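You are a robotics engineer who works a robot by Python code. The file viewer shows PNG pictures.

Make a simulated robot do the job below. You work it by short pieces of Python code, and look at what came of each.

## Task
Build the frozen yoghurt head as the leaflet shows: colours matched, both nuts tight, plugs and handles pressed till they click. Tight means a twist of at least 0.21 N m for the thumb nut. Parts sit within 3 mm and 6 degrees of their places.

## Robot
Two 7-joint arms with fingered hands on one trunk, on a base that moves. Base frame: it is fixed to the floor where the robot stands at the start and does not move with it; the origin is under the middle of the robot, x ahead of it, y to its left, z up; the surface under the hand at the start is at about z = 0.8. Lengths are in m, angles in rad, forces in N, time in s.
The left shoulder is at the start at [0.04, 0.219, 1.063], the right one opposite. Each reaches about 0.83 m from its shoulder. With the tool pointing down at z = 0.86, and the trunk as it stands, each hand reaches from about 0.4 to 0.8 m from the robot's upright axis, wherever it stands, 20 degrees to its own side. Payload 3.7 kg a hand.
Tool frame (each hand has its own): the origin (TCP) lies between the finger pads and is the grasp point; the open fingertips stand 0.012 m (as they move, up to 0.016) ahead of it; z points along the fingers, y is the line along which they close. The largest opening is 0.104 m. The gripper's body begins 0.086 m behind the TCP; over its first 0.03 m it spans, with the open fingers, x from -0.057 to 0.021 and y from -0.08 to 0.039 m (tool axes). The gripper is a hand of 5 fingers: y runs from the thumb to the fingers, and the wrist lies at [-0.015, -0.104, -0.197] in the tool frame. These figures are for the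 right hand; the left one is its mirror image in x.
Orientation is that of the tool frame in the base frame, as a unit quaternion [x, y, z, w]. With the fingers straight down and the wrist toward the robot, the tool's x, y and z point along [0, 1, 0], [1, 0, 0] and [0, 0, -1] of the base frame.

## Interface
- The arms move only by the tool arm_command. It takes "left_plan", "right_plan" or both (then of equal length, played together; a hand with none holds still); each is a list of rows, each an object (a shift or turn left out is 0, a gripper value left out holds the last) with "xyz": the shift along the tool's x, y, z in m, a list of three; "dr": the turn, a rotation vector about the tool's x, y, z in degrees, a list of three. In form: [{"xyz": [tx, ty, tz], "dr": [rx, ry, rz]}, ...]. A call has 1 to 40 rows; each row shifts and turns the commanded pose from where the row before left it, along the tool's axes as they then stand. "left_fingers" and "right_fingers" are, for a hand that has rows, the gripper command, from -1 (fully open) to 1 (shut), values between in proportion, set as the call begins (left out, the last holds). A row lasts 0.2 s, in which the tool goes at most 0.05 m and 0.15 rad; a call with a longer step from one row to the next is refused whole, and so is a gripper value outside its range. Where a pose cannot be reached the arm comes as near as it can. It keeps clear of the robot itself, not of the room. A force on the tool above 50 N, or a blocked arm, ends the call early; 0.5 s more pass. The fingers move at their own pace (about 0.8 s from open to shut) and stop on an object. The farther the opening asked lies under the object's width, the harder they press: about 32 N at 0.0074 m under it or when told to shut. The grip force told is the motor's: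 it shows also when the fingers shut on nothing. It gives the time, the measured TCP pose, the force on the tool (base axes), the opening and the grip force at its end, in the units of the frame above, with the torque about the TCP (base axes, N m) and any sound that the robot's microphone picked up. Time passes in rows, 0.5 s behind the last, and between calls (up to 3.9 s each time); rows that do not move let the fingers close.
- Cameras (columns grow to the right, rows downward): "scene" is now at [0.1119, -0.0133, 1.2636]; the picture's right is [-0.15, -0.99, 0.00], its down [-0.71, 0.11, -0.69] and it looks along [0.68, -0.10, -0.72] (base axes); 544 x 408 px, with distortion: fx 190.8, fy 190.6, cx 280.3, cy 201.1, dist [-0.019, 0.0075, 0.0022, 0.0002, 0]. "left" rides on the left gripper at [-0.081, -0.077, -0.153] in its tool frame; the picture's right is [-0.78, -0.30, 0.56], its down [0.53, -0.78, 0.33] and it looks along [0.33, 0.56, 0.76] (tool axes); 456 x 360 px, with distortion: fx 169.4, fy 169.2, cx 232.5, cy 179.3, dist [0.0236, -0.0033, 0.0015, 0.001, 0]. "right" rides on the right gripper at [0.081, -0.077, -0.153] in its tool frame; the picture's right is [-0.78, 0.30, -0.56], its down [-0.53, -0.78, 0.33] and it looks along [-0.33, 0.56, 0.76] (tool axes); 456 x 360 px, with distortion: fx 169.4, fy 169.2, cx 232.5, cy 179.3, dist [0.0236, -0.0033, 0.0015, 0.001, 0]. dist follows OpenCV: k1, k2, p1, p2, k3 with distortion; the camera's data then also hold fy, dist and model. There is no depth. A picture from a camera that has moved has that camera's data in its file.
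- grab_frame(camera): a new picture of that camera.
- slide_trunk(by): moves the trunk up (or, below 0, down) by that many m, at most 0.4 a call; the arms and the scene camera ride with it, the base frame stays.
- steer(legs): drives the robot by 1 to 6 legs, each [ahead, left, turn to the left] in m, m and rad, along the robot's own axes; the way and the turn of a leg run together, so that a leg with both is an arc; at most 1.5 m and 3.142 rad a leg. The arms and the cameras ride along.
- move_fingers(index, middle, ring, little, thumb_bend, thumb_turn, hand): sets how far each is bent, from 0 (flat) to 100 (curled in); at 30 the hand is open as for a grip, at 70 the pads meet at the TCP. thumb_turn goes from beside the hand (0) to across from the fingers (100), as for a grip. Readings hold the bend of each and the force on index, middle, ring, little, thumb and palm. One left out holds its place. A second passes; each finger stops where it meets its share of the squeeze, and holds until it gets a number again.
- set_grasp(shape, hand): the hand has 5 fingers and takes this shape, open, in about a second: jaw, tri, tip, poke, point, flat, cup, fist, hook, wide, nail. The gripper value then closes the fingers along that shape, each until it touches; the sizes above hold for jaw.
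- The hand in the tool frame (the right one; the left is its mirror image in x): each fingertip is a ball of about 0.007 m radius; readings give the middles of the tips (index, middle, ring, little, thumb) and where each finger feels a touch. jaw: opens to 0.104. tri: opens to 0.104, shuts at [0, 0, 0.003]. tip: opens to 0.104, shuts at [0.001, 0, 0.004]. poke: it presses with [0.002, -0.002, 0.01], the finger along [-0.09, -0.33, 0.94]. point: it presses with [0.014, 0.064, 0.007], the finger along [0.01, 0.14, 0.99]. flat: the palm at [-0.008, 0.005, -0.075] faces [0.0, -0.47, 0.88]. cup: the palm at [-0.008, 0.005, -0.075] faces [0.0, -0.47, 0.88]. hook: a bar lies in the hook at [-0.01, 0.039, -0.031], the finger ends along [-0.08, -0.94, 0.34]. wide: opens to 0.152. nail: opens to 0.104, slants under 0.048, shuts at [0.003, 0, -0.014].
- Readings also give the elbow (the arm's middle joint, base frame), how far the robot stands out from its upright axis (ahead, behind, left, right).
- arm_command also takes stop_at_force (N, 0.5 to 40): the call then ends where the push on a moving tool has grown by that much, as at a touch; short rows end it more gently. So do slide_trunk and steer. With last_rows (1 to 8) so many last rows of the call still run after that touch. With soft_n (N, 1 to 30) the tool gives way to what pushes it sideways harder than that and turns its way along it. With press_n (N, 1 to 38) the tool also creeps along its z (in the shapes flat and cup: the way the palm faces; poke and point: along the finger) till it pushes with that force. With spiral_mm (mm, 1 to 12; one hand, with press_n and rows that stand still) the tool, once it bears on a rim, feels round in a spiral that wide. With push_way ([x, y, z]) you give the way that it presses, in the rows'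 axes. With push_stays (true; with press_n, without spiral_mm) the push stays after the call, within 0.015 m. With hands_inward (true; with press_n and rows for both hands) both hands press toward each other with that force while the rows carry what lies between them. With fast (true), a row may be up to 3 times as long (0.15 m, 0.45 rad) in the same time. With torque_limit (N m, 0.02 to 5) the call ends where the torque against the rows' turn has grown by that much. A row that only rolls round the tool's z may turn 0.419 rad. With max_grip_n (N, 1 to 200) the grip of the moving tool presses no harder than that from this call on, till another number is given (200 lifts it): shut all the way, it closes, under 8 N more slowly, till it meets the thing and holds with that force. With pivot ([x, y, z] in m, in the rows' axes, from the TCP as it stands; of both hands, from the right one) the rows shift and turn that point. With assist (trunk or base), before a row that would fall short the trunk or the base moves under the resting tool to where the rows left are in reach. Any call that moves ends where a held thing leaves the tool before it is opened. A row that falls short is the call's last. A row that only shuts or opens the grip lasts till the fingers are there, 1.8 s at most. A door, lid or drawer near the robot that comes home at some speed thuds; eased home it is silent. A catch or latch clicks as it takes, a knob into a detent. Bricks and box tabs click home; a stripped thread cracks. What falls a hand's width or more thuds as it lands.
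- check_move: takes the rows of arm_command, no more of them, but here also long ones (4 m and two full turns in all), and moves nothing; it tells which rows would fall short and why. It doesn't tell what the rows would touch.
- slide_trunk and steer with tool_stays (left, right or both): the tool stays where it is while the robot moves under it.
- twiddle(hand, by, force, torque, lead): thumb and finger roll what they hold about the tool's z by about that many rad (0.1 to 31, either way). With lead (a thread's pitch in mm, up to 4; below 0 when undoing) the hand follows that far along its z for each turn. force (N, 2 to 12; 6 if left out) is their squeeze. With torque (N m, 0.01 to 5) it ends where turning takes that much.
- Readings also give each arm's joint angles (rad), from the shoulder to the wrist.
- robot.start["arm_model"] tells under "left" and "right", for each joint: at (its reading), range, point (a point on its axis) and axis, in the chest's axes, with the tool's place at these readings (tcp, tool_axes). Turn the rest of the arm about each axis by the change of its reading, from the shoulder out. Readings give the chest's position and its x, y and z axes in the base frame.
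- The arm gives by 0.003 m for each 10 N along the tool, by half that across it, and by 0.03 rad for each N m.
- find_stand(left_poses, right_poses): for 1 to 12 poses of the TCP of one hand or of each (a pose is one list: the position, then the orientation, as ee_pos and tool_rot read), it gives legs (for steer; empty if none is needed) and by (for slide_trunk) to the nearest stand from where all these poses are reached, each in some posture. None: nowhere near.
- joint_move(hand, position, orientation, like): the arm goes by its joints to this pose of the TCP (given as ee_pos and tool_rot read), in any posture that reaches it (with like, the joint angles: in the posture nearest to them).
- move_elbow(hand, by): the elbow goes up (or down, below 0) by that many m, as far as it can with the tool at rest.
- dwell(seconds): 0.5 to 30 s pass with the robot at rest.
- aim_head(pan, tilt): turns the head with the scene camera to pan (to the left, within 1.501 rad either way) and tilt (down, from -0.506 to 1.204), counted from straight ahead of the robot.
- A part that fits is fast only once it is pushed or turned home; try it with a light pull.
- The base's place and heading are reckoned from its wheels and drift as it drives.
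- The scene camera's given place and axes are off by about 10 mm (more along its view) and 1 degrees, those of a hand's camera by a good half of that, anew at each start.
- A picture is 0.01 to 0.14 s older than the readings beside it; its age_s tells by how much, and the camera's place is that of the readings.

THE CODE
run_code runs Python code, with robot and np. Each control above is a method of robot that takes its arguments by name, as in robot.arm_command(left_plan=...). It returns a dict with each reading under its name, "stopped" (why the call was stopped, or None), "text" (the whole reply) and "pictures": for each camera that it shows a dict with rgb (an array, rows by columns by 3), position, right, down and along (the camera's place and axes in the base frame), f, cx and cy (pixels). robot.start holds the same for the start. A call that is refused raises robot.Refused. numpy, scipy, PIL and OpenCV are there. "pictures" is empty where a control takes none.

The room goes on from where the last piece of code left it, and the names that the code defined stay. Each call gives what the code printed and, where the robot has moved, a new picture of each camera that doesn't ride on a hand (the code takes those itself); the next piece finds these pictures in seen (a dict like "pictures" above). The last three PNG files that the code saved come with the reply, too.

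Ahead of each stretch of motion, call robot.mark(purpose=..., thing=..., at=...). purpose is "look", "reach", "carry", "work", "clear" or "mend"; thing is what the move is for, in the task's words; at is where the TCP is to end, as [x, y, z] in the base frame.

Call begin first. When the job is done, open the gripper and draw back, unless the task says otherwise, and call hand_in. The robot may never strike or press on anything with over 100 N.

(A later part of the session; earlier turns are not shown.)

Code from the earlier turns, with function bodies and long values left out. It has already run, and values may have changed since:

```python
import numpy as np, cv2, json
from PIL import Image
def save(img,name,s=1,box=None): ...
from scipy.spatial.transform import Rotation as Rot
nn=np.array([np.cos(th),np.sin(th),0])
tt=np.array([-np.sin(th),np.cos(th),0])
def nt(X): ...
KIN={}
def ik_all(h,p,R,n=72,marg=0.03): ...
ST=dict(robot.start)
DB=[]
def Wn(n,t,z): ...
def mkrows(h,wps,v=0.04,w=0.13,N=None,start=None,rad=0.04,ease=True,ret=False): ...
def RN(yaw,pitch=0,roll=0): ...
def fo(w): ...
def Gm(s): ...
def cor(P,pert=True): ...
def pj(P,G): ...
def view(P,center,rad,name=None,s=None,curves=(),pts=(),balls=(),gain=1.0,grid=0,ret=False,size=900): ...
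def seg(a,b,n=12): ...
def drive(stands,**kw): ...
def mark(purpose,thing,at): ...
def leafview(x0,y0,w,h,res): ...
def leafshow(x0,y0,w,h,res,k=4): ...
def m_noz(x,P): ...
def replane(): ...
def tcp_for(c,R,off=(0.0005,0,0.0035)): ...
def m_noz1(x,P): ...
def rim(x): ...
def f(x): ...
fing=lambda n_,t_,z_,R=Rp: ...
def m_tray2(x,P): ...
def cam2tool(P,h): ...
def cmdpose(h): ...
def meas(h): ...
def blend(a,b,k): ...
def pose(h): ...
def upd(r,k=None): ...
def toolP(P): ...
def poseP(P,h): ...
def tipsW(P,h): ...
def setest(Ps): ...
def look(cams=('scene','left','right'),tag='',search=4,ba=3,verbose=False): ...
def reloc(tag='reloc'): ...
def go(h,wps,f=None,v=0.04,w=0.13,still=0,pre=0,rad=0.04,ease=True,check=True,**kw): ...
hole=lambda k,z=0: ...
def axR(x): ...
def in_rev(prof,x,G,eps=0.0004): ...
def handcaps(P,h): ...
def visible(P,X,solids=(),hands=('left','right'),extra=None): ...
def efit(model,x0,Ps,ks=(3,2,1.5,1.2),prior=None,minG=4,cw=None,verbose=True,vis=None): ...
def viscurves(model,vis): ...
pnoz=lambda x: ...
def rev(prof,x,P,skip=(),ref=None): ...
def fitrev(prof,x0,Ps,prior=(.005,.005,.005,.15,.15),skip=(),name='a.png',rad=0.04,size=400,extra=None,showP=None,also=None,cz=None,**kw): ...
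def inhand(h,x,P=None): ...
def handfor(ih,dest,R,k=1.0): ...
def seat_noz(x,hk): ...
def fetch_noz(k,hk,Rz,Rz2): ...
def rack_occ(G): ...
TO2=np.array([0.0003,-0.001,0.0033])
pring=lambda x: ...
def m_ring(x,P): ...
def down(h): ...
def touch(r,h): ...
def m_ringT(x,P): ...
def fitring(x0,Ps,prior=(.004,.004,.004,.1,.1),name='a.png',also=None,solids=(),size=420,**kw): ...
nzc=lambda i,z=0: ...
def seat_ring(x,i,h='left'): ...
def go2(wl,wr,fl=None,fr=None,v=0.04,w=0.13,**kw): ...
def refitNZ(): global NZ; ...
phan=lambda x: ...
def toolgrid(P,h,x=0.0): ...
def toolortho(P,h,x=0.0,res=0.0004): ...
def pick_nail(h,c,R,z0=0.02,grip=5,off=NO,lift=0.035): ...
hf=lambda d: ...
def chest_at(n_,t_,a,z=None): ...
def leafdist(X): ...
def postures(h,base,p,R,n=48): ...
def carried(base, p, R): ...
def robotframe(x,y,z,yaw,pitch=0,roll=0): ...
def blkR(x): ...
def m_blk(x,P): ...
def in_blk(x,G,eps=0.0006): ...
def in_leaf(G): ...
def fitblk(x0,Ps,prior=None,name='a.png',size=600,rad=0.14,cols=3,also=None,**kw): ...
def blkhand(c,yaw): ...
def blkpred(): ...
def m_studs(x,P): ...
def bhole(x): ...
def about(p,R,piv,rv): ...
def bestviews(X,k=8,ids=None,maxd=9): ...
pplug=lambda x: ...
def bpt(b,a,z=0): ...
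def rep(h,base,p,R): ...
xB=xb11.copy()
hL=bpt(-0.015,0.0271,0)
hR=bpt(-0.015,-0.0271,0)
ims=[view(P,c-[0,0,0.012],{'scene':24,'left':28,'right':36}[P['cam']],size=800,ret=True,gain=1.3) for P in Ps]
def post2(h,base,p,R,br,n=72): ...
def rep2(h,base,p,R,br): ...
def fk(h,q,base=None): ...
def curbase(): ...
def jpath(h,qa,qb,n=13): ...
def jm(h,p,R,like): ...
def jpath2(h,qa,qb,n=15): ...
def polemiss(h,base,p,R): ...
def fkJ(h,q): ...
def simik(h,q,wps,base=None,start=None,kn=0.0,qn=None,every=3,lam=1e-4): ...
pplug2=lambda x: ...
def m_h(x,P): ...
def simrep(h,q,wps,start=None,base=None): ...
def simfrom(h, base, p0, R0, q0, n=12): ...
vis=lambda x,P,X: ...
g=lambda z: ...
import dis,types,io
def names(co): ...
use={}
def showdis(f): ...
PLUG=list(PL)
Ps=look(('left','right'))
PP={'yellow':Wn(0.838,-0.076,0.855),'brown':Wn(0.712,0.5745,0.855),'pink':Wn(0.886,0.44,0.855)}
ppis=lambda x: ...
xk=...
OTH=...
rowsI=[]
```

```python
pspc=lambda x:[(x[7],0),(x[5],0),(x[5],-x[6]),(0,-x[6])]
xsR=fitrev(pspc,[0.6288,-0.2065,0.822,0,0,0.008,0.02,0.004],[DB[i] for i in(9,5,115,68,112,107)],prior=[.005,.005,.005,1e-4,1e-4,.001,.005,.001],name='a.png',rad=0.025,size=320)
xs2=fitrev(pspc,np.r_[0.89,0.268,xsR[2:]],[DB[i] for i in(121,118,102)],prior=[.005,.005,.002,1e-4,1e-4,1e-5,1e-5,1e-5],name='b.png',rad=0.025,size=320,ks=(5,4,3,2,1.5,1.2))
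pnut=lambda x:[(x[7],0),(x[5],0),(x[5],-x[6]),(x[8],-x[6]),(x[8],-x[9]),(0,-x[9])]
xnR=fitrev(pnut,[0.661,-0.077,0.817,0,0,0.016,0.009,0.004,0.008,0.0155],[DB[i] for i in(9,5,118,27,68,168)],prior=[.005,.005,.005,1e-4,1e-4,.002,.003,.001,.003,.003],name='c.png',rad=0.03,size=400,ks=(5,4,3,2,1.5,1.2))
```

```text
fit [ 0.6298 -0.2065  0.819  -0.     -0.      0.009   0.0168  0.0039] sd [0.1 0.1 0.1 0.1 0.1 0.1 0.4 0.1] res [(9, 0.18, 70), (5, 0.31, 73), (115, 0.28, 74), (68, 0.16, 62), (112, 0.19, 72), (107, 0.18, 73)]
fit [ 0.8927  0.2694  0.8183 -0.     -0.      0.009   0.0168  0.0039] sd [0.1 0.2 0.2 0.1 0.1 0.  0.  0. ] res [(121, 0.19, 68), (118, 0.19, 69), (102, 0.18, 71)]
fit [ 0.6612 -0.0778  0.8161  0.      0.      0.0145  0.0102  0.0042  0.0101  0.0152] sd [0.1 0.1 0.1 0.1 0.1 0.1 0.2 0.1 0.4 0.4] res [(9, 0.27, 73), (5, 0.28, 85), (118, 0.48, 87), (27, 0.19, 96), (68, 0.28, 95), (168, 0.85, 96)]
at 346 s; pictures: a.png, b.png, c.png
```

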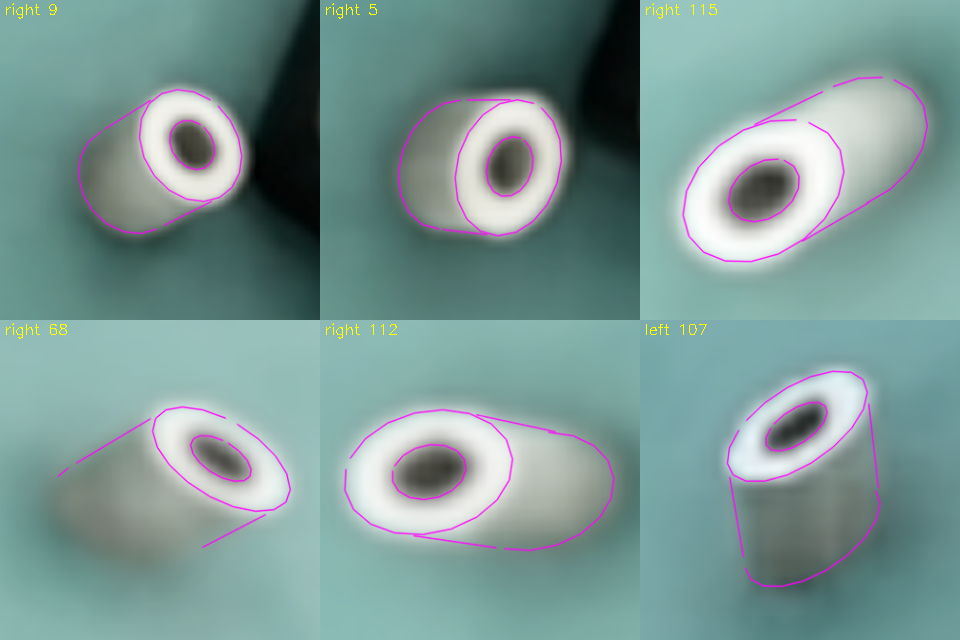

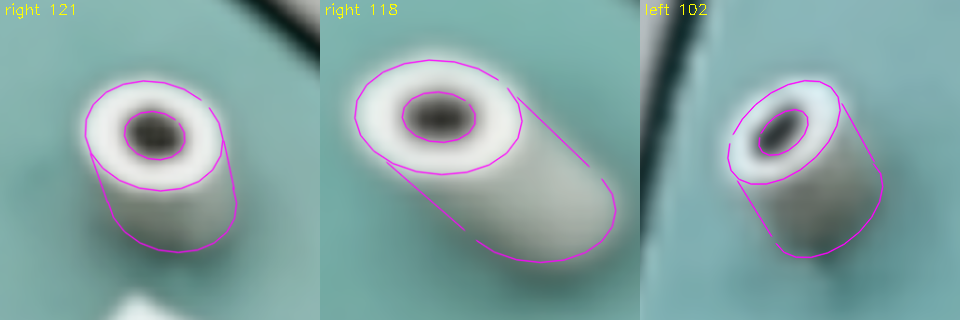

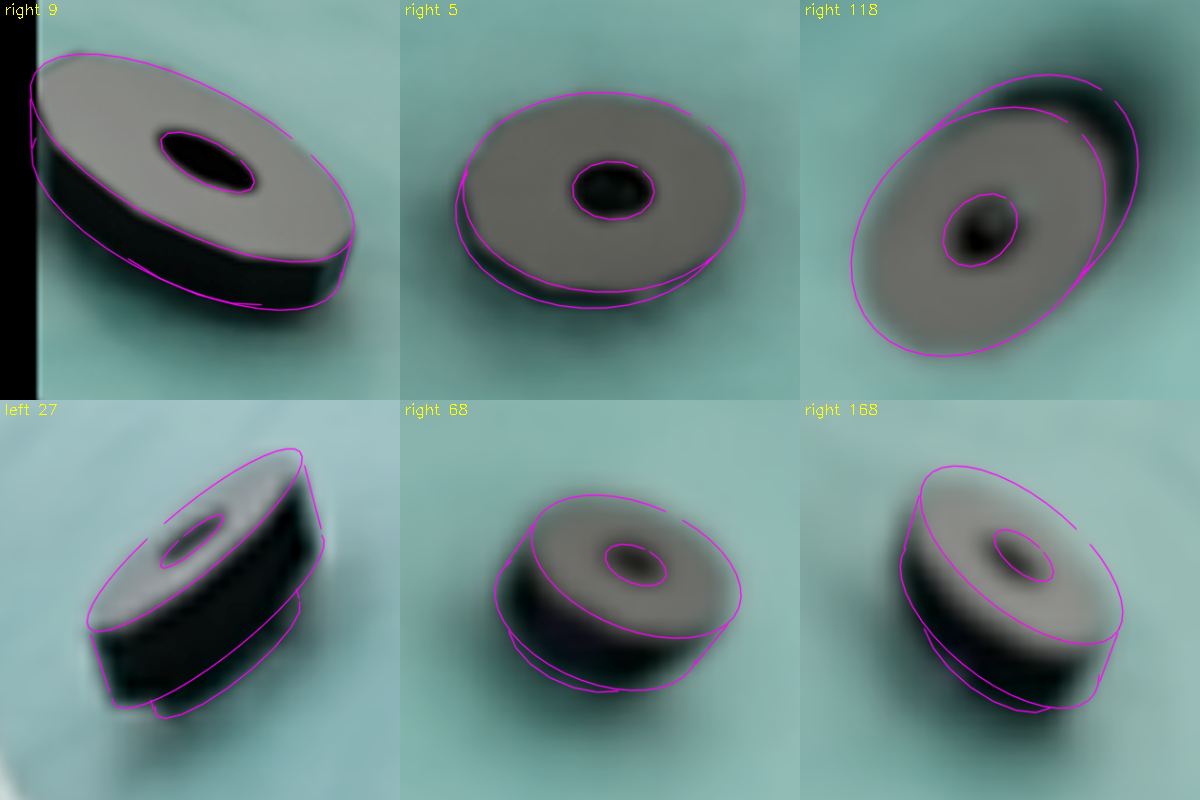

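```python
HS=np.array([[0,.014,.003,.008],[0,-.014,.003,.008],[0,.03,-.025,.01],[0,.04,-.055,.013],[0,-.033,-.025,.012],[0,-.045,-.06,.02],[-.015,.01,-.05,.017],[-.033,.01,-.055,.017],[-.046,.01,-.06,.015],[-.018,-.02,-.10,.05],[-.015,-.06,-.145,.045],[-.015,-.104,-.197,.055],[.085,-.083,-.162,.03],[.04,-.08,-.16,.014]])
def handS(h,p,R):
    S_=HS.copy()
    if h=='left': S_[:,0]*=-1
    return S_[:,:3]@R.T+p,S_[:,3]
def NT(X): X=np.atleast_2d(X); return np.c_[X@nn,X@tt,X[:,2]]
print(NT(Wn(0.3,0.2,0.9)))
def boxd(Y,lo,hi): return np.linalg.norm(np.maximum(0,np.maximum(np.array(lo)-Y,Y-np.array(hi))),axis=1)
def cyld(Y,n_,t_,r_,z1): return np.hypot(np.maximum(0,np.hypot(Y[:,0]-n_,Y[:,1]-t_)-r_),np.maximum(0,Y[:,2]-z1))
def gusd(Y,t_):
    # triangle behind the board: (0.58,0.8),(0.757,0.8),(0.70,1.0)
    d1=(Y[:,0]-0.757)*0.962+(Y[:,2]-0.8)*0.274; d2=(0.58-Y[:,0])*0.865+(Y[:,2]-0.8)*0.5; return np.hypot(np.maximum(0,np.maximum(d1,d2)),Y[:,1]-t_)
OBJ={'yellowP':(0.838,-0.077,0.013,0.909),'pinkP':(0.8816,0.4428,0.013,0.909),'brownP':(0.7138,0.5712,0.013,0.909),'yellowH':(0.7176,0.4586,0.014,0.845),'pinkH':(0.4263,0.433,0.014,0.845),'brownH':(0.357,0.46,0.014,0.845),'studL':(0.498,0.2745,0.009,1.014),'studR':(0.503,0.058,0.009,1.014)}
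def obst(X,skip=(),table=True):
    Y=NT(X); d={'leaf':leafdist(X),'gus':np.minimum(gusd(Y,0.31),gusd(Y,0.05)),'blk':boxd(Y,(0.468,0.038,0.8),(0.533,0.295,0.967))}
    if table: d['table']=boxd(Y,(0.32,-0.372,0.76),(0.915,0.72,0.8015))
    for k_,v_ in OBJ.items():
        if k_ not in skip: d[k_]=cyld(Y,*v_)
    return d
def clearH(h,p,R,skip=(),first=2):
    X,r_=handS(h,p,R); d=obst(X[first:],skip); return min(((v_-r_[first:]).min(),k_) for k_,v_ in d.items())
def clearA(E,W,S_,skip=()):
    X=np.r_[seg(W,E,8),seg(E,S_,6)]; r_=np.r_[np.full(7,0.05),np.full(7,0.062)]; d=obst(X,skip); return min(((v_-r_).min(),k_) for k_,v_ in d.items())
def evalpose(h,base,p,R,skip=(),z=None,br='A',n=36):
    c,Rb=chest_at(*base,z=z); Q,E=ik_all(h,Rb.T@(p-c),Rb.T@R,n); rg=KIN[h]['rg']; out=[]; W=p+R@KIN[h]['w']; Sw=c+Rb@KIN[h]['pt'][1]
    for q,e in zip(Q,E):
        if q[5]>0 or (br=='A' and q[1]>1.45): continue
        m=np.minimum(q-rg[:,0],rg[:,1]-q).min(); ca=clearA(c+Rb@e,W,Sw,skip); out.append((min(m/4,ca[0]),m,ca,q,nt(c+Rb@e),np.linalg.norm(W-Sw)))
    return sorted(out,key=lambda a:-a[0])
sp=Wn(0.8927,0.2694,0.811); skip=('pinkP','brownP','yellowP'); res=[]
for yaw in range(-120,-10,10):
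    for roll in(-30,-20,-10,0,10,20,30,40):
      for pitch in(0,10):
        R_=RN(yaw,pitch,roll); p_=tcp_for(sp,R_,TO2); ch=clearH('left',p_,R_,skip)
        if ch[0]<0.008: continue
        W=p_+R_@KIN['left']['w']
        for base in[(0.13,0.40,-45),(0.13,0.40,-65),(0.13,0.3,-55),(0.15,0.35,-75)]:
            c,Rb=chest_at(*base,z=1.06); dd=np.linalg.norm(W-c-Rb@KIN['left']['pt'][1])
            if dd>0.595: continue
            o_=evalpose('left',base,p_,R_,skip,z=1.06,n=18)
            if o_: res.append((o_[0][2][0],ch,yaw,pitch,roll,base,o_[0]))
res.sort(key=lambda a:-a[0]); print(len(res))
for a in res[:14]: print(round(a[0],3),a[6][2][1],np.round(a[1][0],3),a[1][1],a[2:6],np.round(a[6][3],1),np.round(a[6][4],2),round(a[6][5],3))
```

```text
[[0.3 0.2 0.9]]
396
0.087 yellowH 0.016 table (-40, 10, -30, (0.13, 0.4, -65)) [-0.4  1.3  0.4  1.2  2.1 -0.7 -0.3] [0.62 0.6  0.99] 0.531
0.087 leaf 0.016 table (-50, 10, -30, (0.13, 0.4, -65)) [-0.   1.4  0.   1.   2.3 -0.9 -0.6] [0.63 0.57 0.99] 0.56
0.086 leaf 0.013 table (-120, 10, 40, (0.13, 0.4, -45)) [ 1.2  1.1 -1.3  0.9  2.4 -0.8 -2.1] [0.62 0.6  1.  ] 0.561
0.084 yellowH 0.013 table (-120, 10, 40, (0.13, 0.4, -65)) [-0.5  1.3  0.5  1.2  2.3 -0.8 -2. ] [0.62 0.61 0.99] 0.523
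0.084 leaf 0.016 table (-40, 10, -30, (0.13, 0.4, -45)) [ 1.2  1.  -1.3  0.9  2.2 -0.7 -0.4] [0.62 0.59 1.  ] 0.57
0.081 leaf 0.016 table (-120, 10, 30, (0.13, 0.4, -65)) [-0.1  1.4  0.1  1.1  2.3 -1.  -1.9] [0.63 0.58 1.  ] 0.547
0.079 leaf 0.016 table (-30, 10, -30, (0.13, 0.4, -65)) [-0.6  1.3  0.6  1.3  1.8 -0.6  0.1] [0.61 0.62 0.99] 0.503
0.077 leaf 0.016 table (-30, 10, -30, (0.13, 0.4, -45)) [ 1.2  1.1 -1.3  1.1  1.9 -0.5  0.1] [0.61 0.62 1.  ] 0.543
0.077 leaf 0.018 table (-50, 10, -20, (0.13, 0.4, -65)) [-0.3  1.4  0.3  1.2  2.  -0.8 -0.4] [0.63 0.59 1.  ] 0.533
0.076 leaf 0.016 table (-110, 10, 30, (0.13, 0.4, -65)) [-0.5  1.3  0.5  1.2  2.2 -0.8 -1.7] [0.62 0.6  1.  ] 0.52
0.076 leaf 0.022 table (-40, 0, -30, (0.13, 0.4, -65)) [-0.   1.4  0.   1.   2.  -0.9 -0.1] [0.64 0.57 1.  ] 0.549
0.075 yellowH 0.013 table (-110, 10, 40, (0.13, 0.4, -65)) [-0.7  1.3  0.6  1.4  2.2 -0.6 -1.8] [0.61 0.62 0.99] 0.494
0.075 leaf 0.018 table (-60, 10, -20, (0.13, 0.4, -65)) [ 0.2  1.4 -0.1  1.   2.2 -1.  -0.7] [0.64 0.56 1.  ] 0.56
0.075 leaf 0.013 table (-110, 10, 40, (0.13, 0.4, -45)) [ 1.1  1.1 -1.3  1.1  2.3 -0.6 -1.8] [0.61 0.62 1.  ] 0.534
at 346 s; pictures: none, as the robot has not moved
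```

```python
print('chest z',ST['chest position'])
def bestyaw(h,base,c,yaws,rolls=(0,),skip=(),z=None,pitch=0):
    best=[]
    for yaw in yaws:
        for roll in rolls:
            R_=RN(yaw,pitch,roll); p_=tcp_for(c,R_,TO2); ch=clearH(h,p_,R_,skip)
            if ch[0]<0.005: continue
            o_=evalpose(h,base,p_,R_,skip,z=z,n=24)
            if o_ and o_[0][5]<0.597: best.append((round(o_[0][0],3),yaw,roll,'m%.2f'%o_[0][1],'%s %.3f'%(o_[0][2][1],o_[0][2][0]),'h %.3f'%ch[0],'d%.2f'%o_[0][5]))
    return sorted(best,reverse=True)
for base in[(0.13,0.38,-45),(0.13,0.33,-45),(0.12,0.35,-30),(0.13,0.40,-60)]:
    print(base)
    print('  sp2  ',bestyaw('left',base,sp,range(-110,-20,15),(0,),skip)[:2])
    print('  sp2r ',bestyaw('left',base,sp,range(-110,-20,15),(-20,20),skip)[:2])
    print('  pink ',bestyaw('left',base,Wn(0.8816,0.4428,0.887),range(-110,50,20),(0,),('pinkP','brownP'))[:2])
    print('  brown',bestyaw('left',base,Wn(0.714,0.571,0.887),range(-110,50,20),(0,),('brownP',))[:2])
    for nm,X in(('boreR',bpt(0,-0.054,0.09)),('boreL',bpt(0,0.054,0.04)),('studL',bpt(0,0.108,0.03))): print('  '+nm,bestyaw('left',base,X,range(-110,50,20),(0,),('studL',))[:2])
```

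```text
chest z [-0.0386, 0.1317, 1.1612]
(0.13, 0.38, -45)
  sp2   [(np.float64(0.007), -65, 0, 'm0.66', 'leaf 0.007', 'h 0.026', 'd0.59'), (np.float64(0.001), -50, 0, 'm0.87', 'leaf 0.001', 'h 0.026', 'd0.57')]
  sp2r  [(np.float64(0.029), -35, -20, 'm0.75', 'leaf 0.029', 'h 0.024', 'd0.58'), (np.float64(0.015), -95, 20, 'm0.81', 'leaf 0.015', 'h 0.024', 'd0.57')]
  pink  [(np.float64(0.143), -70, 0, 'm0.84', 'leaf 0.143', 'h 0.078', 'd0.55'), (np.float64(0.137), -90, 0, 'm0.62', 'leaf 0.137', 'h 0.102', 'd0.59')]
  brown [(np.float64(0.136), -70, 0, 'm0.54', 'table 0.143', 'h 0.089', 'd0.42'), (np.float64(0.133), -50, 0, 'm0.53', 'leaf 0.144', 'h 0.093', 'd0.39')]
  boreR [(np.float64(0.158), -110, 0, 'm0.65', 'leaf 0.158', 'h 0.064', 'd0.40'), (np.float64(0.133), -90, 0, 'm0.53', 'leaf 0.169', 'h 0.063', 'd0.37')]
  boreL [(np.float64(0.075), -110, 0, 'm0.30', 'brownP 0.094', 'h 0.056', 'd0.31'), (np.float64(0.071), 10, 0, 'm0.28', 'blk 0.201', 'h 0.056', 'd0.31')]
  studL [(np.float64(0.044), -110, 0, 'm0.18', 'brownP 0.091', 'h 0.047', 'd0.28'), (np.float64(0.037), 30, 0, 'm0.15', 'blk 0.190', 'h 0.046', 'd0.29')]
(0.13, 0.33, -45)
  sp2   [(np.float64(0.004), -65, 0, 'm0.77', 'leaf 0.004', 'h 0.026', 'd0.58'), (np.float64(-0.004), -50, 0, 'm0.96', 'leaf -0.004', 'h 0.026', 'd0.56')]
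  sp2r  [(np.float64(0.023), -35, -20, 'm0.82', 'leaf 0.023', 'h 0.024', 'd0.57'), (np.float64(0.01), -95, 20, 'm0.89', 'leaf 0.010', 'h 0.024', 'd0.56')]
  pink  [(np.float64(0.133), -70, 0, 'm0.81', 'leaf 0.133', 'h 0.078', 'd0.56'), (np.float64(0.12), -90, 0, 'm0.55', 'leaf 0.120', 'h 0.102', 'd0.60')]
  brown [(np.float64(0.138), -30, 0, 'm0.55', 'leaf 0.170', 'h 0.101', 'd0.37'), (np.float64(0.124), -50, 0, 'm0.49', 'leaf 0.142', 'h 0.093', 'd0.41')]
  boreR [(np.float64(0.125), -110, 0, 'm0.50', 'leaf 0.155', 'h 0.064', 'd0.36'), (np.float64(0.104), -10, 0, 'm0.41', 'studR 0.223', 'h 0.076', 'd0.34')]
  boreL [(np.float64(0.048), -110, 0, 'm0.19', 'leaf 0.091', 'h 0.056', 'd0.28'), (np.float64(0.045), 30, 0, 'm0.18', 'studR 0.195', 'h 0.056', 'd0.29')]
  studL [(np.float64(0.024), -110, 0, 'm0.10', 'brownP 0.104', 'h 0.047', 'd0.25'), (np.float64(0.013), 30, 0, 'm0.05', 'blk 0.190', 'h 0.046', 'd0.24')]
(0.12, 0.35, -30)
  sp2   []
  sp2r  [(np.float64(-0.034), -50, 20, 'm0.54', 'leaf -0.034', 'h 0.024', 'd0.58'), (np.float64(-0.036), -35, 20, 'm0.66', 'leaf -0.036', 'h 0.019', 'd0.59')]
  pink  [(np.float64(0.116), -50, 0, 'm0.64', 'leaf 0.116', 'h 0.039', 'd0.57'), (np.float64(0.086), -30, 0, 'm0.97', 'leaf 0.086', 'h 0.018', 'd0.54')]
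  brown [(np.float64(0.21), -70, 0, 'm0.84', 'table 0.222', 'h 0.089', 'd0.46'), (np.float64(0.18), -50, 0, 'm0.72', 'leaf 0.223', 'h 0.093', 'd0.43')]
  boreR [(np.float64(0.195), -110, 0, 'm0.84', 'leaf 0.195', 'h 0.064', 'd0.44'), (np.float64(0.174), -90, 0, 'm0.70', 'leaf 0.210', 'h 0.063', 'd0.41')]
  boreL [(np.float64(0.12), -110, 0, 'm0.48', 'leaf 0.144', 'h 0.056', 'd0.36'), (np.float64(0.098), 10, 0, 'm0.39', 'blk 0.201', 'h 0.056', 'd0.33')]
  studL [(np.float64(0.09), -110, 0, 'm0.36', 'brownP 0.137', 'h 0.047', 'd0.33'), (np.float64(0.078), 30, 0, 'm0.31', 'blk 0.190', 'h 0.046', 'd0.32')]
(0.13, 0.4, -60)
  sp2   [(np.float64(0.021), -65, 0, 'm0.96', 'leaf 0.021', 'h 0.026', 'd0.56'), (np.float64(0.018), -80, 0, 'm0.74', 'leaf 0.018', 'h 0.026', 'd0.58')]
  sp2r  [(np.float64(0.04), -35, -20, 'm1.01', 'leaf 0.040', 'h 0.024', 'd0.55'), (np.float64(0.038), -50, -20, 'm0.74', 'leaf 0.038', 'h 0.024', 'd0.58')]
  pink  [(np.float64(0.145), -90, 0, 'm0.72', 'leaf 0.145', 'h 0.102', 'd0.57'), (np.float64(0.141), -70, 0, 'm0.65', 'leaf 0.141', 'h 0.078', 'd0.53')]
  brown [(np.float64(0.106), -30, 0, 'm0.42', 'leaf 0.181', 'h 0.101', 'd0.34'), (np.float64(0.105), -50, 0, 'm0.42', 'leaf 0.115', 'h 0.093', 'd0.38')]
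  boreR [(np.float64(0.121), -110, 0, 'm0.49', 'leaf 0.121', 'h 0.064', 'd0.36'), (np.float64(0.094), -90, 0, 'm0.37', 'leaf 0.129', 'h 0.063', 'd0.33')]
  boreL [(np.float64(0.038), -110, 0, 'm0.15', 'leaf 0.058', 'h 0.056', 'd0.27'), (np.float64(0.037), 10, 0, 'm0.15', 'gus 0.194', 'h 0.056', 'd0.27')]
  studL [(np.float64(0.009), -110, 0, 'm0.04', 'brownP 0.077', 'h 0.047', 'd0.24')]
at 346 s; pictures: none, as the robot has not moved
```

```python
def sh(b): return [(float(a[0]),)+a[1:] for a in b[:1]]
for base in[(0.12,0.10,10),(0.12,0.05,25),(0.10,0.15,0),(0.12,0.12,20),(0.05,0.12,10)]:
    print(base)
    print('  yellowP',sh(bestyaw('right',base,Wn(0.838,-0.077,0.887),range(-30,120,15),(0,),('yellowP',))),sh(bestyaw('right',base,Wn(0.838,-0.077,0.887),range(-30,120,15),(-30,-20,20),('yellowP',))))
    for nm,X in(('boreM',bpt(0,0,0.04)),('spR',Wn(0.63,-0.2065,0.811)),('nutR',Wn(0.661,-0.078,0.812)),('studR',bpt(0,-0.108,0.03))): print('  '+nm,sh(bestyaw('right',base,X,range(-50,110,20),(0,),('studR',))))
    for nm,X in(('studL',bpt(0,0.108,0.03)),('nutL',Wn(0.461,0.535,0.812))): print('  '+nm,sh(bestyaw('left',base,X,range(-110,50,20),(0,),('studL','brownP','pinkP'))))
```

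```text
(0.12, 0.1, 10)
  yellowP [(0.085, 45, 0, 'm0.58', 'leaf 0.085', 'h 0.013', 'd0.59')] [(0.103, 15, 20, 'm0.59', 'leaf 0.103', 'h 0.016', 'd0.58')]
  boreM [(0.131, 90, 0, 'm0.52', 'blk 0.190', 'h 0.056', 'd0.37')]
  spR [(0.16, 90, 0, 'm0.71', 'table 0.160', 'h 0.026', 'd0.51')]
  nutR [(0.108, 50, 0, 'm0.73', 'leaf 0.108', 'h 0.020', 'd0.44')]
  studR [(0.095, 90, 0, 'm0.38', 'blk 0.195', 'h 0.047', 'd0.33')]
  studL [(0.164, -90, 0, 'm0.66', 'blk 0.195', 'h 0.047', 'd0.40')]
  nutL [(0.161, -50, 0, 'm0.85', 'table 0.161', 'h 0.027', 'd0.44')]
(0.12, 0.05, 25)
  yellowP [(0.117, 75, 0, 'm0.68', 'leaf 0.117', 'h 0.072', 'd0.59')] [(0.138, 45, 20, 'm0.64', 'leaf 0.138', 'h 0.060', 'd0.59')]
  boreM [(0.104, -10, 0, 'm0.42', 'studL 0.187', 'h 0.056', 'd0.34')]
  spR [(0.16, 90, 0, 'm0.81', 'table 0.160', 'h 0.026', 'd0.46')]
  nutR [(0.108, 50, 0, 'm0.62', 'leaf 0.108', 'h 0.020', 'd0.39')]
  studR [(0.053, 90, 0, 'm0.21', 'blk 0.195', 'h 0.047', 'd0.29')]
  studL [(0.195, -70, 0, 'm0.79', 'blk 0.195', 'h 0.047', 'd0.43')]
  nutL [(0.161, -50, 0, 'm0.72', 'table 0.161', 'h 0.027', 'd0.52')]
(0.1, 0.15, 0)
  yellowP [] [(0.043, 60, -30, 'm0.22', 'leaf 0.043', 'h 0.014', 'd0.58')]
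  boreM [(0.169, 90, 0, 'm0.68', 'blk 0.190', 'h 0.056', 'd0.40')]
  spR [(0.16, 70, 0, 'm0.69', 'table 0.160', 'h 0.026', 'd0.55')]
  nutR [(0.108, 50, 0, 'm0.43', 'leaf 0.108', 'h 0.020', 'd0.50')]
  studR [(0.147, 90, 0, 'm0.59', 'blk 0.195', 'h 0.047', 'd0.38')]
  studL [(0.161, -110, 0, 'm0.64', 'leaf 0.171', 'h 0.047', 'd0.41')]
  nutL [(0.161, -50, 0, 'm0.66', 'table 0.161', 'h 0.027', 'd0.40')]
(0.12, 0.12, 20)
  yellowP [(0.102, 60, 0, 'm0.47', 'leaf 0.102', 'h 0.043', 'd0.58')] [(0.123, 30, 20, 'm0.71', 'leaf 0.123', 'h 0.038', 'd0.58')]
  boreM [(0.095, -30, 0, 'm0.38', 'studL 0.172', 'h 0.056', 'd0.33')]
  spR [(0.16, 90, 0, 'm0.77', 'table 0.160', 'h 0.026', 'd0.50')]
  nutR [(0.108, 50, 0, 'm0.73', 'leaf 0.108', 'h 0.020', 'd0.41')]
  studR [(0.057, 90, 0, 'm0.23', 'blk 0.195', 'h 0.047', 'd0.29')]
  studL [(0.185, -90, 0, 'm0.74', 'blk 0.195', 'h 0.047', 'd0.43')]
  nutL [(0.161, -50, 0, 'm0.85', 'table 0.161', 'h 0.027', 'd0.46')]
(0.05, 0.12, 10)
  yellowP [] [(0.043, 60, -30, 'm0.27', 'leaf 0.043', 'h 0.014', 'd0.59')]
  boreM [(0.189, 90, 0, 'm0.76', 'blk 0.190', 'h 0.056', 'd0.42')]
  spR [(0.16, 70, 0, 'm0.71', 'table 0.160', 'h 0.026', 'd0.55')]
  nutR [(0.108, 50, 0, 'm0.49', 'leaf 0.108', 'h 0.020', 'd0.51')]
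  studR [(0.162, 90, 0, 'm0.65', 'blk 0.195', 'h 0.047', 'd0.40')]
  studL [(0.195, -70, 0, 'm0.80', 'blk 0.195', 'h 0.047', 'd0.43')]
  nutL [(0.161, -50, 0, 'm0.83', 'table 0.161', 'h 0.027', 'd0.48')]
at 346 s; pictures: none, as the robot has not moved
```

```python
def basepose_of(P):
    return P
cands=[]
for P in DB:
    if P['cam']=='scene': continue
    Q=cor(P); cands.append(P)
print(DB[133].keys())
def chestP(P):
    Rg,tg=Gm(P['stop']); return Rg@np.array(P['chest'])+tg if 'chest' in P else None
out=[]
for P in cands:
    Q=cor(P)
    # robot axis at table height
    b={0:None}.get(1)
    out.append(P['id'])
print({k:(type(v).__name__) for k,v in DB[133].items()})
print(ST['stands out'])
```

```text
dict_keys(['position', 'right', 'down', 'along', 'f', 'cx', 'cy', 'fy', 'dist', 'model', 'age_s', 'rgb', 'std', 'cam', 'stop', 'tag', 'id', 'poses', 'tips', 'base', 'g', 'fi'])
{'position': 'ndarray', 'right': 'ndarray', 'down': 'ndarray', 'along': 'ndarray', 'f': 'float', 'cx': 'float', 'cy': 'float', 'fy': 'float', 'dist': 'ndarray', 'model': 'str', 'age_s': 'float', 'rgb': 'ndarray', 'std': 'float32', 'cam': 'str', 'stop': 'int', 'tag': 'str', 'id': 'int', 'poses': 'dict', 'tips': 'dict', 'base': 'list', 'g': 'ndarray', 'fi': 'ndarray'}
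[0.577, 0.346, 0.604, 0.315]
at 346 s; pictures: none, as the robot has not moved
```

```python
def baseP(P):
    Rg,tg=Gm(P['stop']); x_,y_,h_=P['base']; return Rg@np.array([x_,y_,0])+tg,Rg@Rot.from_euler('z',h_).as_matrix()
sel=[]
for P in DB:
    if P['cam']=='scene': continue
    b_,Rb_=baseP(P); Q=cor(P); X=b_+Rb_@np.array([0.05,0,0.78]); d_=X-Q['position']
    if d_@Q['along']<0.05: continue
    uv=pj(Q,X)
    if 15<uv[0]<440 and 15<uv[1]<350 and visible(Q,X[None])[0]: sel.append((P['id'],P['cam'],np.round(Rb_.T@(Q['position']-b_),2).tolist(),np.round(uv)))
for s_ in sel: print(s_)
def trunkview(i):
    P=DB[i]; b_,Rb_=baseP(P); cs=[]
    for z_ in(0.78,):
        for a_,w_ in((0.12,0.12),(0.18,0.18)): cs.append(np.concatenate([seg(b_+Rb_@np.array(u),b_+Rb_@np.array(v),10) for u,v in(([-a_,w_,z_],[a_,w_,z_]),([a_,w_,z_],[a_,-w_,z_]),([a_,-w_,z_],[-a_,-w_,z_]))]))
    return cv2.resize(view(P,b_+Rb_@np.array([0.05,0,0.78]),110,curves=cs,ret=True,gain=1.5),(640,640))
ids=[s_[0] for s_ in sel]; pick=ids[::max(1,len(ids)//6)][:6]; print(pick)
ims=[trunkview(i) for i in (pick*6)[:6]]; Image.fromarray(np.vstack([np.hstack(ims[:3]),np.hstack(ims[3:])])).save('a.png')
```

```text
[]
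Traceback (most recent call last):
  File "code148", line 17, in <module>
    ims=[trunkview(i) for i in (pick*6)[:6]]; Image.fromarray(np.vstack([np.hstack(ims[:3]),np.hstack(ims[3:])])).save('a.png')
                                                                         ~~~~~~~~~^^^^^^^^^
ValueError: need at least one array to concatenate
at 346 s; pictures: none, as the robot has not moved
```

```python
sel=[]
for P in DB:
    if P['cam']=='scene': continue
    b_,Rb_=baseP(P); Q=cor(P); X=b_+Rb_@np.array([0.13,0,0.7]); d_=X-Q['position']
    if d_@Q['along']<0.05: continue
    uv=pj(Q,X)
    if -10<uv[0]<466 and -10<uv[1]<370: sel.append((P['id'],P['cam'],np.round(Rb_.T@(Q['position']-b_),2).tolist(),np.round(uv)))
for s_ in sel: print(s_)
def trunkview(i):
    P=DB[i]; b_,Rb_=baseP(P); cs=[]
    for z_ in(0.78,):
        for a_,w_ in((0.12,0.12),(0.18,0.18)): cs.append(np.concatenate([seg(b_+Rb_@np.array(u),b_+Rb_@np.array(v),10) for u,v in(([0,w_,z_],[a_,w_,z_]),([a_,w_,z_],[a_,-w_,z_]),([a_,-w_,z_],[0,-w_,z_]))]))
    return cv2.resize(view(P,b_+Rb_@np.array([0.13,0,0.7]),130,curves=cs,ret=True,gain=1.5),(640,640))
ids=[s_[0] for s_ in sel]; pick=ids[::max(1,len(ids)//6)][:6]; print(pick)
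if pick:
    ims=[trunkview(i) for i in (pick*6)[:6]]; Image.fromarray(np.vstack([np.hstack(ims[:3]),np.hstack(ims[3:])])).save('a.png')
```

```text
(96, 'right', [0.32, -0.3, 1.13], array([32., 57.]))
(100, 'right', [0.32, -0.3, 1.13], array([32., 58.]))
(103, 'right', [0.32, -0.3, 1.13], array([32., 58.]))
(108, 'right', [0.32, -0.3, 1.13], array([32., 58.]))
(123, 'right', [0.37, -0.07, 1.26], array([ 99., 322.]))
(127, 'right', [0.38, -0.08, 1.26], array([ 95., 325.]))
(128, 'right', [0.4, 0.06, 1.24], array([143., 365.]))
(133, 'right', [0.4, 0.06, 1.24], array([143., 365.]))
(136, 'right', [0.4, 0.06, 1.24], array([139., 367.]))
[96, 100, 103, 108, 123, 127]
at 346 s; pictures: a.png
```

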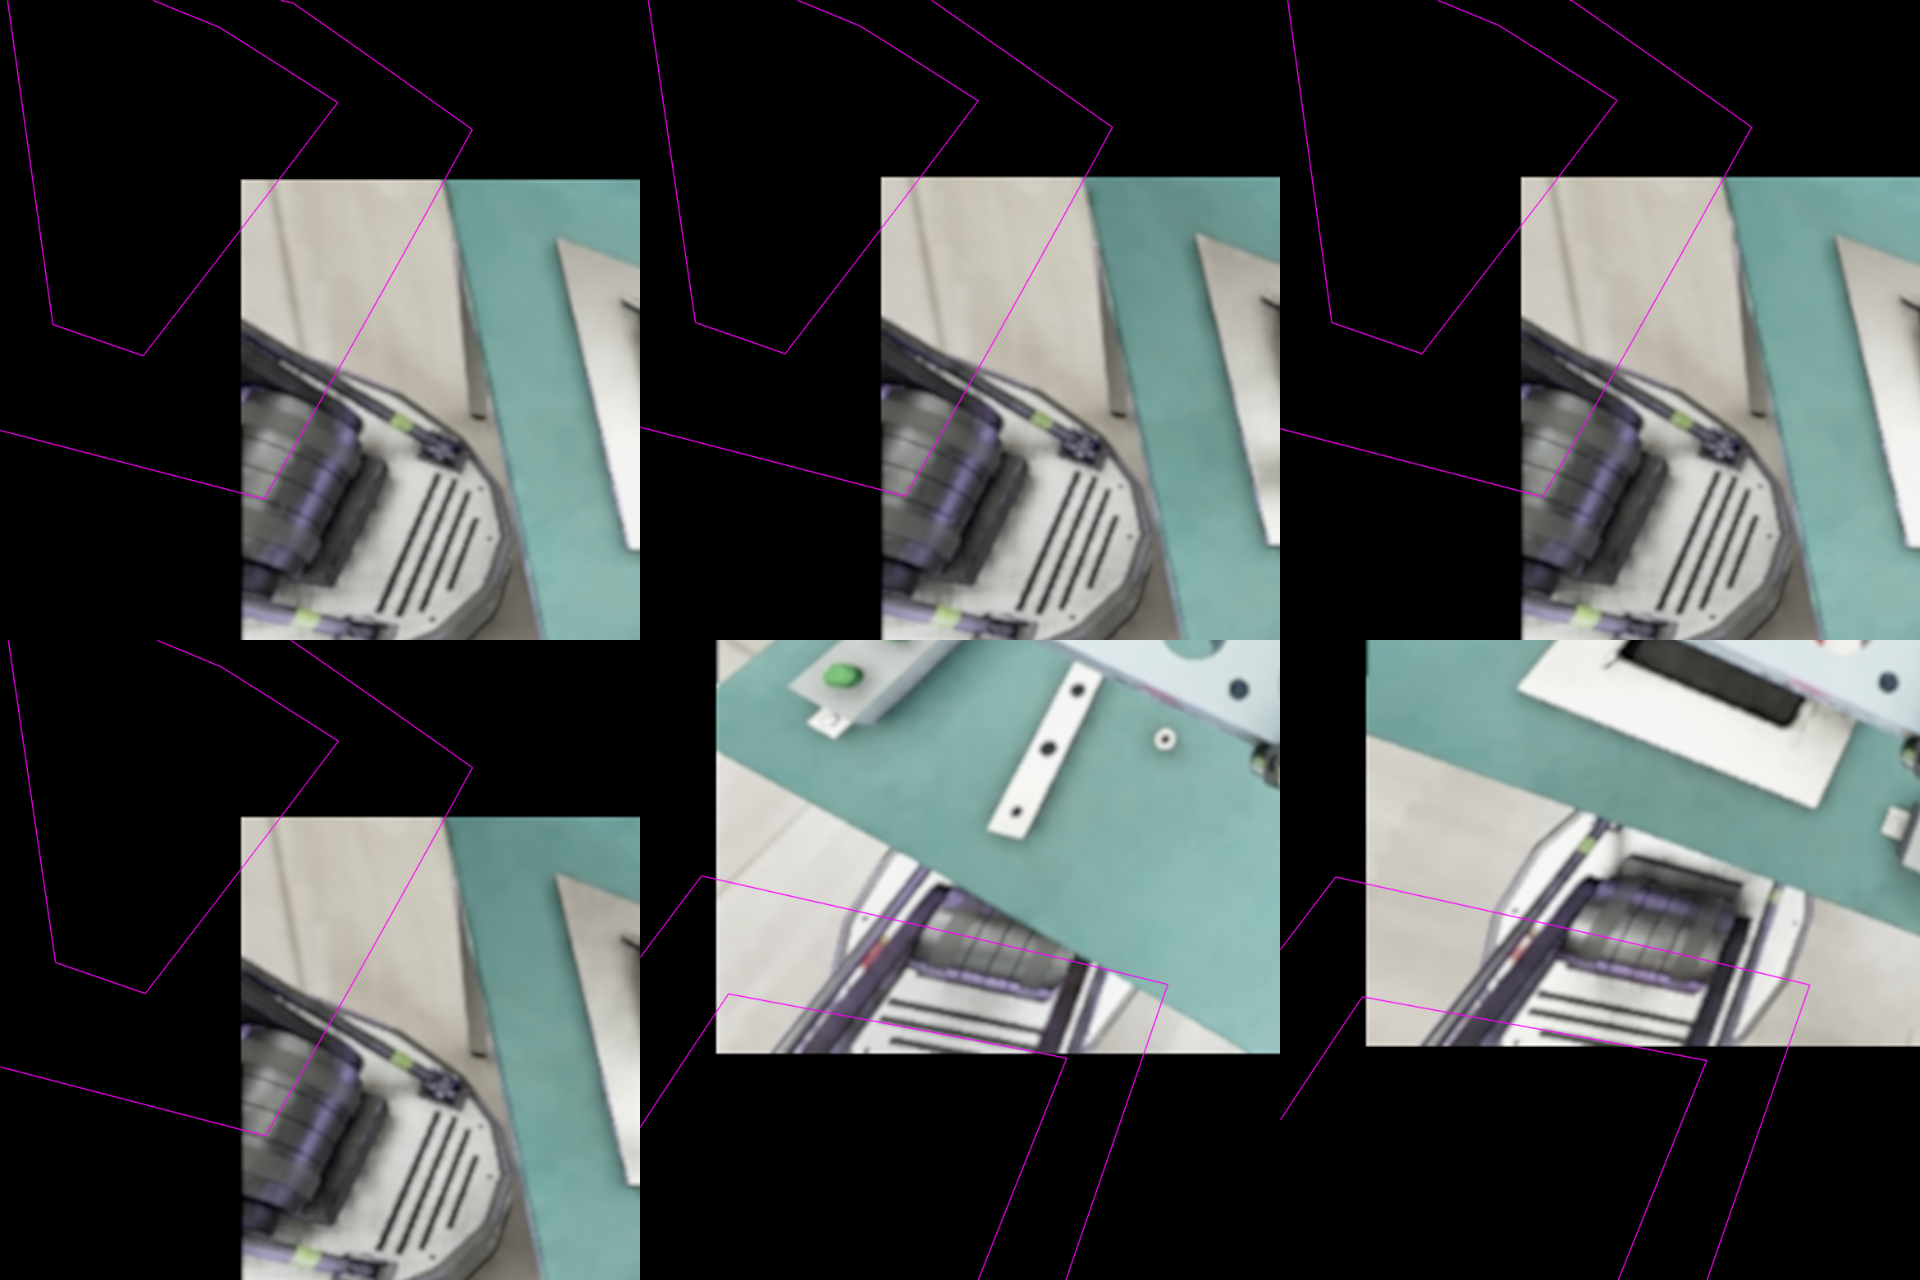

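```python
def simclear(h,q,wps,start=None,base=None,skip=(),held=0):
    base=base or curbase(); o_=simik(h,q,wps,start=start,base=base); rows,Pk,Rk=mkrows(h,wps,v=0.02,w=0.065,start=start,ret=True); c,Rb=chest_at(*base); Sw=c+Rb@KIN[h]['pt'][1]
    ch=min(clearH(h,P_,R_.as_matrix(),skip) for P_,R_ in zip(Pk,Rk)); ca=min(clearA(Wn(*a[8:]),P_+R_.as_matrix()@KIN[h]['w'],Sw,skip) for a,P_,R_ in zip(o_,Pk,Rk))
    rg=KIN[h]['rg']; m=np.minimum(o_[:,:7]-rg[:,0],rg[:,1]-o_[:,:7]).min(0)
    print('  j2max %.2f err %.3f marg j%d %.2f hand %s %.3f arm %s %.3f end %s'%(o_[:,1].max(),o_[:,7].max(),m.argmin()+1,m.min(),ch[1],ch[0],ca[1],ca[0],np.round(o_[-1,:7],2).tolist())); return o_[-1,:7]
S2b=(0.12,0.40,-20); ZG=0.886
cBr=Wn(0.7138,0.5712,ZG); cPk=Wn(0.8816,0.4428,ZG); bR=bpt(0,-0.0542); bM=bpt(0,0); bL=bpt(0,0.0542)
tp=lambda c_,R_,dz=0:(tcp_for(c_+[0,0,dz],R_,TO2),R_)
Rbr=RN(-20); Rbo=RN(-40); Rpk=RN(-50)
pre=carried(S2b,*tp(cBr,Rbr,0.08)); obsR=carried(S2b,Wn(0.43,-0.06,1.03),RN(45,22))
print(nt(pre[0]),nt(obsR[0]))
ql=simclear('left',ST['left_joint angles'],[pre])
p,R=pose('right'); qr=simclear('right',ST['right_joint angles'],[(p+[0,0,0.065],R,0.03),(Wn(0.45,0.0,1.06),RN(20,10),0.08),obsR])
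ql=simclear('left',ql,[tp(cBr,Rbr)],start=tp(cBr,Rbr,0.08),base=S2b,skip=('brownP',))
ql=simclear('left',ql,[tp(cBr,Rbr,0.08)+(0.04,),(Wn(0.56,0.47,1.10),RN(-25),0.08),(Wn(0.47,0.27,1.14),RN(-35),0.06),tp(bR,Rbo,0.165)+(0.03,),tp(bR,Rbo,0.035)],start=tp(cBr,Rbr),base=S2b,skip=('brownP',))
ql=simclear('left',ql,[tp(bR,Rbo,0.10)+(0.03,),(Wn(0.52,0.40,1.07),RN(-35),0.08),(Wn(0.72,0.54,1.03),RN(-45),0.08),tp(cPk,Rpk,0.07)+(0.03,),tp(cPk,Rpk)],start=tp(bR,Rbo,0.035),base=S2b,skip=('brownP','pinkP'))
ql=simclear('left',ql,[tp(cPk,Rpk,0.10)+(0.04,),(Wn(0.72,0.54,1.05),RN(-45),0.08),(Wn(0.53,0.40,1.14),RN(-35),0.08),tp(bL,Rbo,0.165)+(0.03,),tp(bL,Rbo,0.035)],start=tp(cPk,Rpk),base=S2b,skip=('brownP','pinkP'))
```

```text
[0.4664 0.4571 0.9693] [ 0.379  -0.2292  1.03  ]
  j2max 1.50 err 0.000 marg j4 0.33 hand blk 0.086 arm studL 0.230 end [1.33, 1.3, -1.27, 1.88, 1.16, -1.12, 0.64]
  j2max 1.41 err 0.000 marg j6 0.43 hand studR 0.026 arm studR 0.152 end [1.07, 1.41, -0.96, 1.66, 2.38, -1.1, -1.09]
  j2max 1.30 err 0.000 marg j4 0.63 hand table 0.101 arm leaf 0.196 end [1.18, 1.28, -1.35, 1.85, 1.01, -0.93, 0.73]
  j2max 1.31 err 0.000 marg j4 0.21 hand studR 0.026 arm studL 0.132 end [1.62, 0.01, -1.49, 1.61, 1.01, -1.45, 1.27]
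  j2max 1.22 err 0.000 marg j4 0.19 hand studR 0.026 arm leaf 0.111 end [1.36, 0.45, -1.22, 0.46, 1.64, -0.98, -0.67]
  j2max 1.19 err 0.000 marg j4 0.32 hand studL 0.024 arm leaf 0.111 end [1.65, 0.33, -1.51, 2.03, 1.05, -1.47, 1.37]
at 346 s; pictures: none, as the robot has not moved
```

```python
p,R=pose('right')
mark('clear','green plug',p+[0,0,0.06])
r=go('right',[(p+[0,0,0.05],R)],f=fo(0.032),pre=2,ease=False,v=0.025,max_grip_n=14)
obsR=carried(S2b,Wn(0.43,-0.045,1.03),RN(42,22))
mark('reach','brown piston',tp(cBr,Rbr)[0])
r=go2([pre],[(Wn(0.46,0.06,1.07),RN(12,6),0.05),obsR],fl=fo(0.036))
r=upd(robot.set_grasp(shape='tip',hand='left'))
r=drive([S2b]); Ps=reloc()
print(ST['left_grip_width'],ST['left_joint angles'],ST['right_joint angles'])
PI=[0.004,0.0105,0.0055,0.0622,0.0129,0.1057]
x_=fitrev(ppis,np.r_[0.7138,0.5712,0.908,0,0,PI],Ps[:2],prior=[.005,.005,.001,1e-4,1e-4]+[1e-5]*6,name='a.png',rad=0.07,size=640)
save(Ps[2]['rgb'],'b.png',2)
```

```text
t=348.5 stopped: None | 
  right nt [0.4849 0.142  1.0208] F [0.5, 0.7, -0.7] M [-0.02, 0.02, -0.03] w 0.0332 gf 0.1 ff [0.0, 0.0, 0.0, 0.0, 0.1, 0.0]
   err mm [ 0.6 -0.3 -6.8] deg [-0.1  0.9  0.1] q [ 1.52  0.16 -1.33  1.56  0.88 -1.58  1.16]
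t=352.0 stopped: None | 
  left nt [0.4664 0.4569 0.9686] F [0.2, -0.1, -1.7] M [0.03, -0.01, -0.02] w 0.0375 gf 0.0 ff [0.0, 0.1, 0.0, 0.1, 0.1, 0.1]
  right nt [ 0.3736 -0.2145  1.0286] F [-0.3, 0.4, 0.0] M [0.0, 0.01, 0.0] w 0.0324 gf 0.0 ff [0.1, 0.0, 0.0, 0.0, 0.1, 0.0]
  q [ 1.3   1.31 -1.23  1.9   1.15 -1.12  0.64] [ 1.01  1.46 -0.93  1.77  2.36 -0.98 -1.02]
legs [[ 0.113  0.31  -0.297]]
t=355.8 stopped: None | 
  left nt [0.7144 0.5795 0.9681] F [0.6, -0.1, -0.2] M [0.0, 0.02, 0.02] w 0.1021 gf 0.0 ff [0.1, 0.0, 0.0, 0.0, 0.0, 0.0]
  right nt [ 0.4333 -0.038   1.0282] F [-0.1, 0.3, 0.0] M [0.02, 0.0, 0.0] w 0.0324 gf 0.1 ff [0.1, 0.1, 0.0, 0.0, 0.0, 0.0]
base nt [0.1187 0.4047 0.    ] -19.8648841266201
Traceback (most recent call last):
  File "code151", line 8, in <module>
    r=drive([S2b]); Ps=reloc()
                       ~~~~~^^
  File "code48", line 32, in reloc
    n1=[track(P,10,thr=0.9) for P in Ps]; BA(8,False); prune(); n2=[track(P,3) for P in Ps]; BA(4); prune()
                                          ~~^^^^^^^^^
AttributeError: 'numpy.ndarray' object has no attribute 'csr_matrix'
at 356 s; pictures: scene
```

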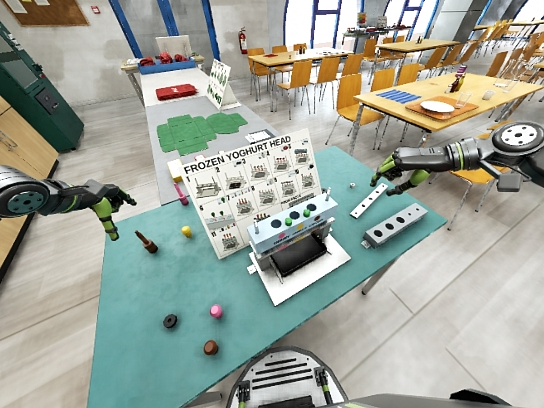

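```python
SP2=sp.copy(); import scipy.sparse as sp
use2={}
for k,v in list(globals().items()):
    if isinstance(v,types.FunctionType) and v.__globals__ is globals():
        for n_ in names(v.__code__):
            if n_ in globals() and not isinstance(globals()[n_],(types.FunctionType,types.ModuleType,type)) and n_ not in use: use2.setdefault(n_,[]).append(k)
print(use2)
Ps=reloc()
print(ST['left_grip_width'],ST['left_joint angles'],ST['right_joint angles'])
PI=[0.004,0.0105,0.0055,0.0622,0.0129,0.1057]
x_=fitrev(ppis,np.r_[0.7138,0.5712,0.908,0,0,PI],Ps[:2],prior=[.005,.005,.001,1e-4,1e-4]+[1e-5]*6,name='a.png',rad=0.07,size=640)
save(Ps[2]['rgb'],'b.png',2)
xb13=fitblk(xB,[Ps[0],Ps[2]],prior=[.004,.004,.002,.003,.003,.01],name=None)
for hh in(hL,hR): xx=fitrev(pplug2,np.r_[nt(hh)+[0,0,0.0153],0,0,PLUG],[Ps[0],Ps[2]],prior=[.003,.003,.003,1e-4,1e-4]+[1e-5]*4,extra=lambda G:in_blk(xB,G),name='c.png',rad=0.05,size=640)
```

```text
{'HS': ['handS'], 'OBJ': ['obst'], 'TO2': ['bestyaw', 'tp']}
BA pts 240 obs 13635 median px 0.11 >1.5px 4
  scene [-3.5 -2.1 13.3] [ 0.22 -1.2   0.42] sd [0.3 0.4 0.3] [0.03 0.03 0.02]
  left [-0.7 -2.6 16.3] [-0.59  0.55 -0.14] sd [0.3 0.2 0.3] [0.02 0.02 0.02]
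  right [ -0.9  -3.9 -13.5] [0.12 0.09 0.66] sd [0.2 0.2 0.3] [0.02 0.02 0.02]
  stop 6 [ 0.0187 -0.0022 -0.0569] sd [0.0003 0.0006 0.0009]
  stop 7 [ 0.0124 -0.0077 -0.0609] sd [0.0004 0.0006 0.0009]
imgs [179, 180, 181] [111, 3, 85] [28, 0, 13] drift [-0.0063 -0.0054 -0.0041] base nt [0.116  0.3972 0.    ] -20.09872691247932
0.1021 [1.295, 1.312, -1.232, 1.895, 1.157, -1.121, 0.641] [1.009, 1.461, -0.925, 1.773, 2.358, -0.981, -1.025]
fit [ 0.7123  0.5712  0.9089 -0.     -0.      0.004   0.0105  0.0055  0.0622  0.0129  0.1057] sd [0.3 0.2 0.6 0.1 0.1 0.  0.  0.  0.  0.  0. ] res [(179, 0.14, 200), (180, 0.22, 193)]
fit [ 0.5006  0.1662  0.9669  0.0013 -0.0003  0.0251] sd [0.2 0.1 0.2 1.7 2.5 2. ] res [(179, 0.13, 291), (181, 0.14, 278)]
fit [ 0.485   0.1936  0.9828 -0.     -0.      0.004   0.0295  0.0015  0.0317] sd [0.3 0.2 0.4 0.1 0.1 0.  0.  0.  0. ] res [(179, 0.08, 65), (181, 0.3, 54)]
fit [ 0.486   0.1384  0.9832  0.     -0.      0.004   0.0295  0.0015  0.0317] sd [0.3 0.2 0.3 0.1 0.1 0.  0.  0.  0. ] res [(179, 0.09, 64), (181, 0.2, 60)]
at 356 s; pictures: a.png, b.png, c.png
```

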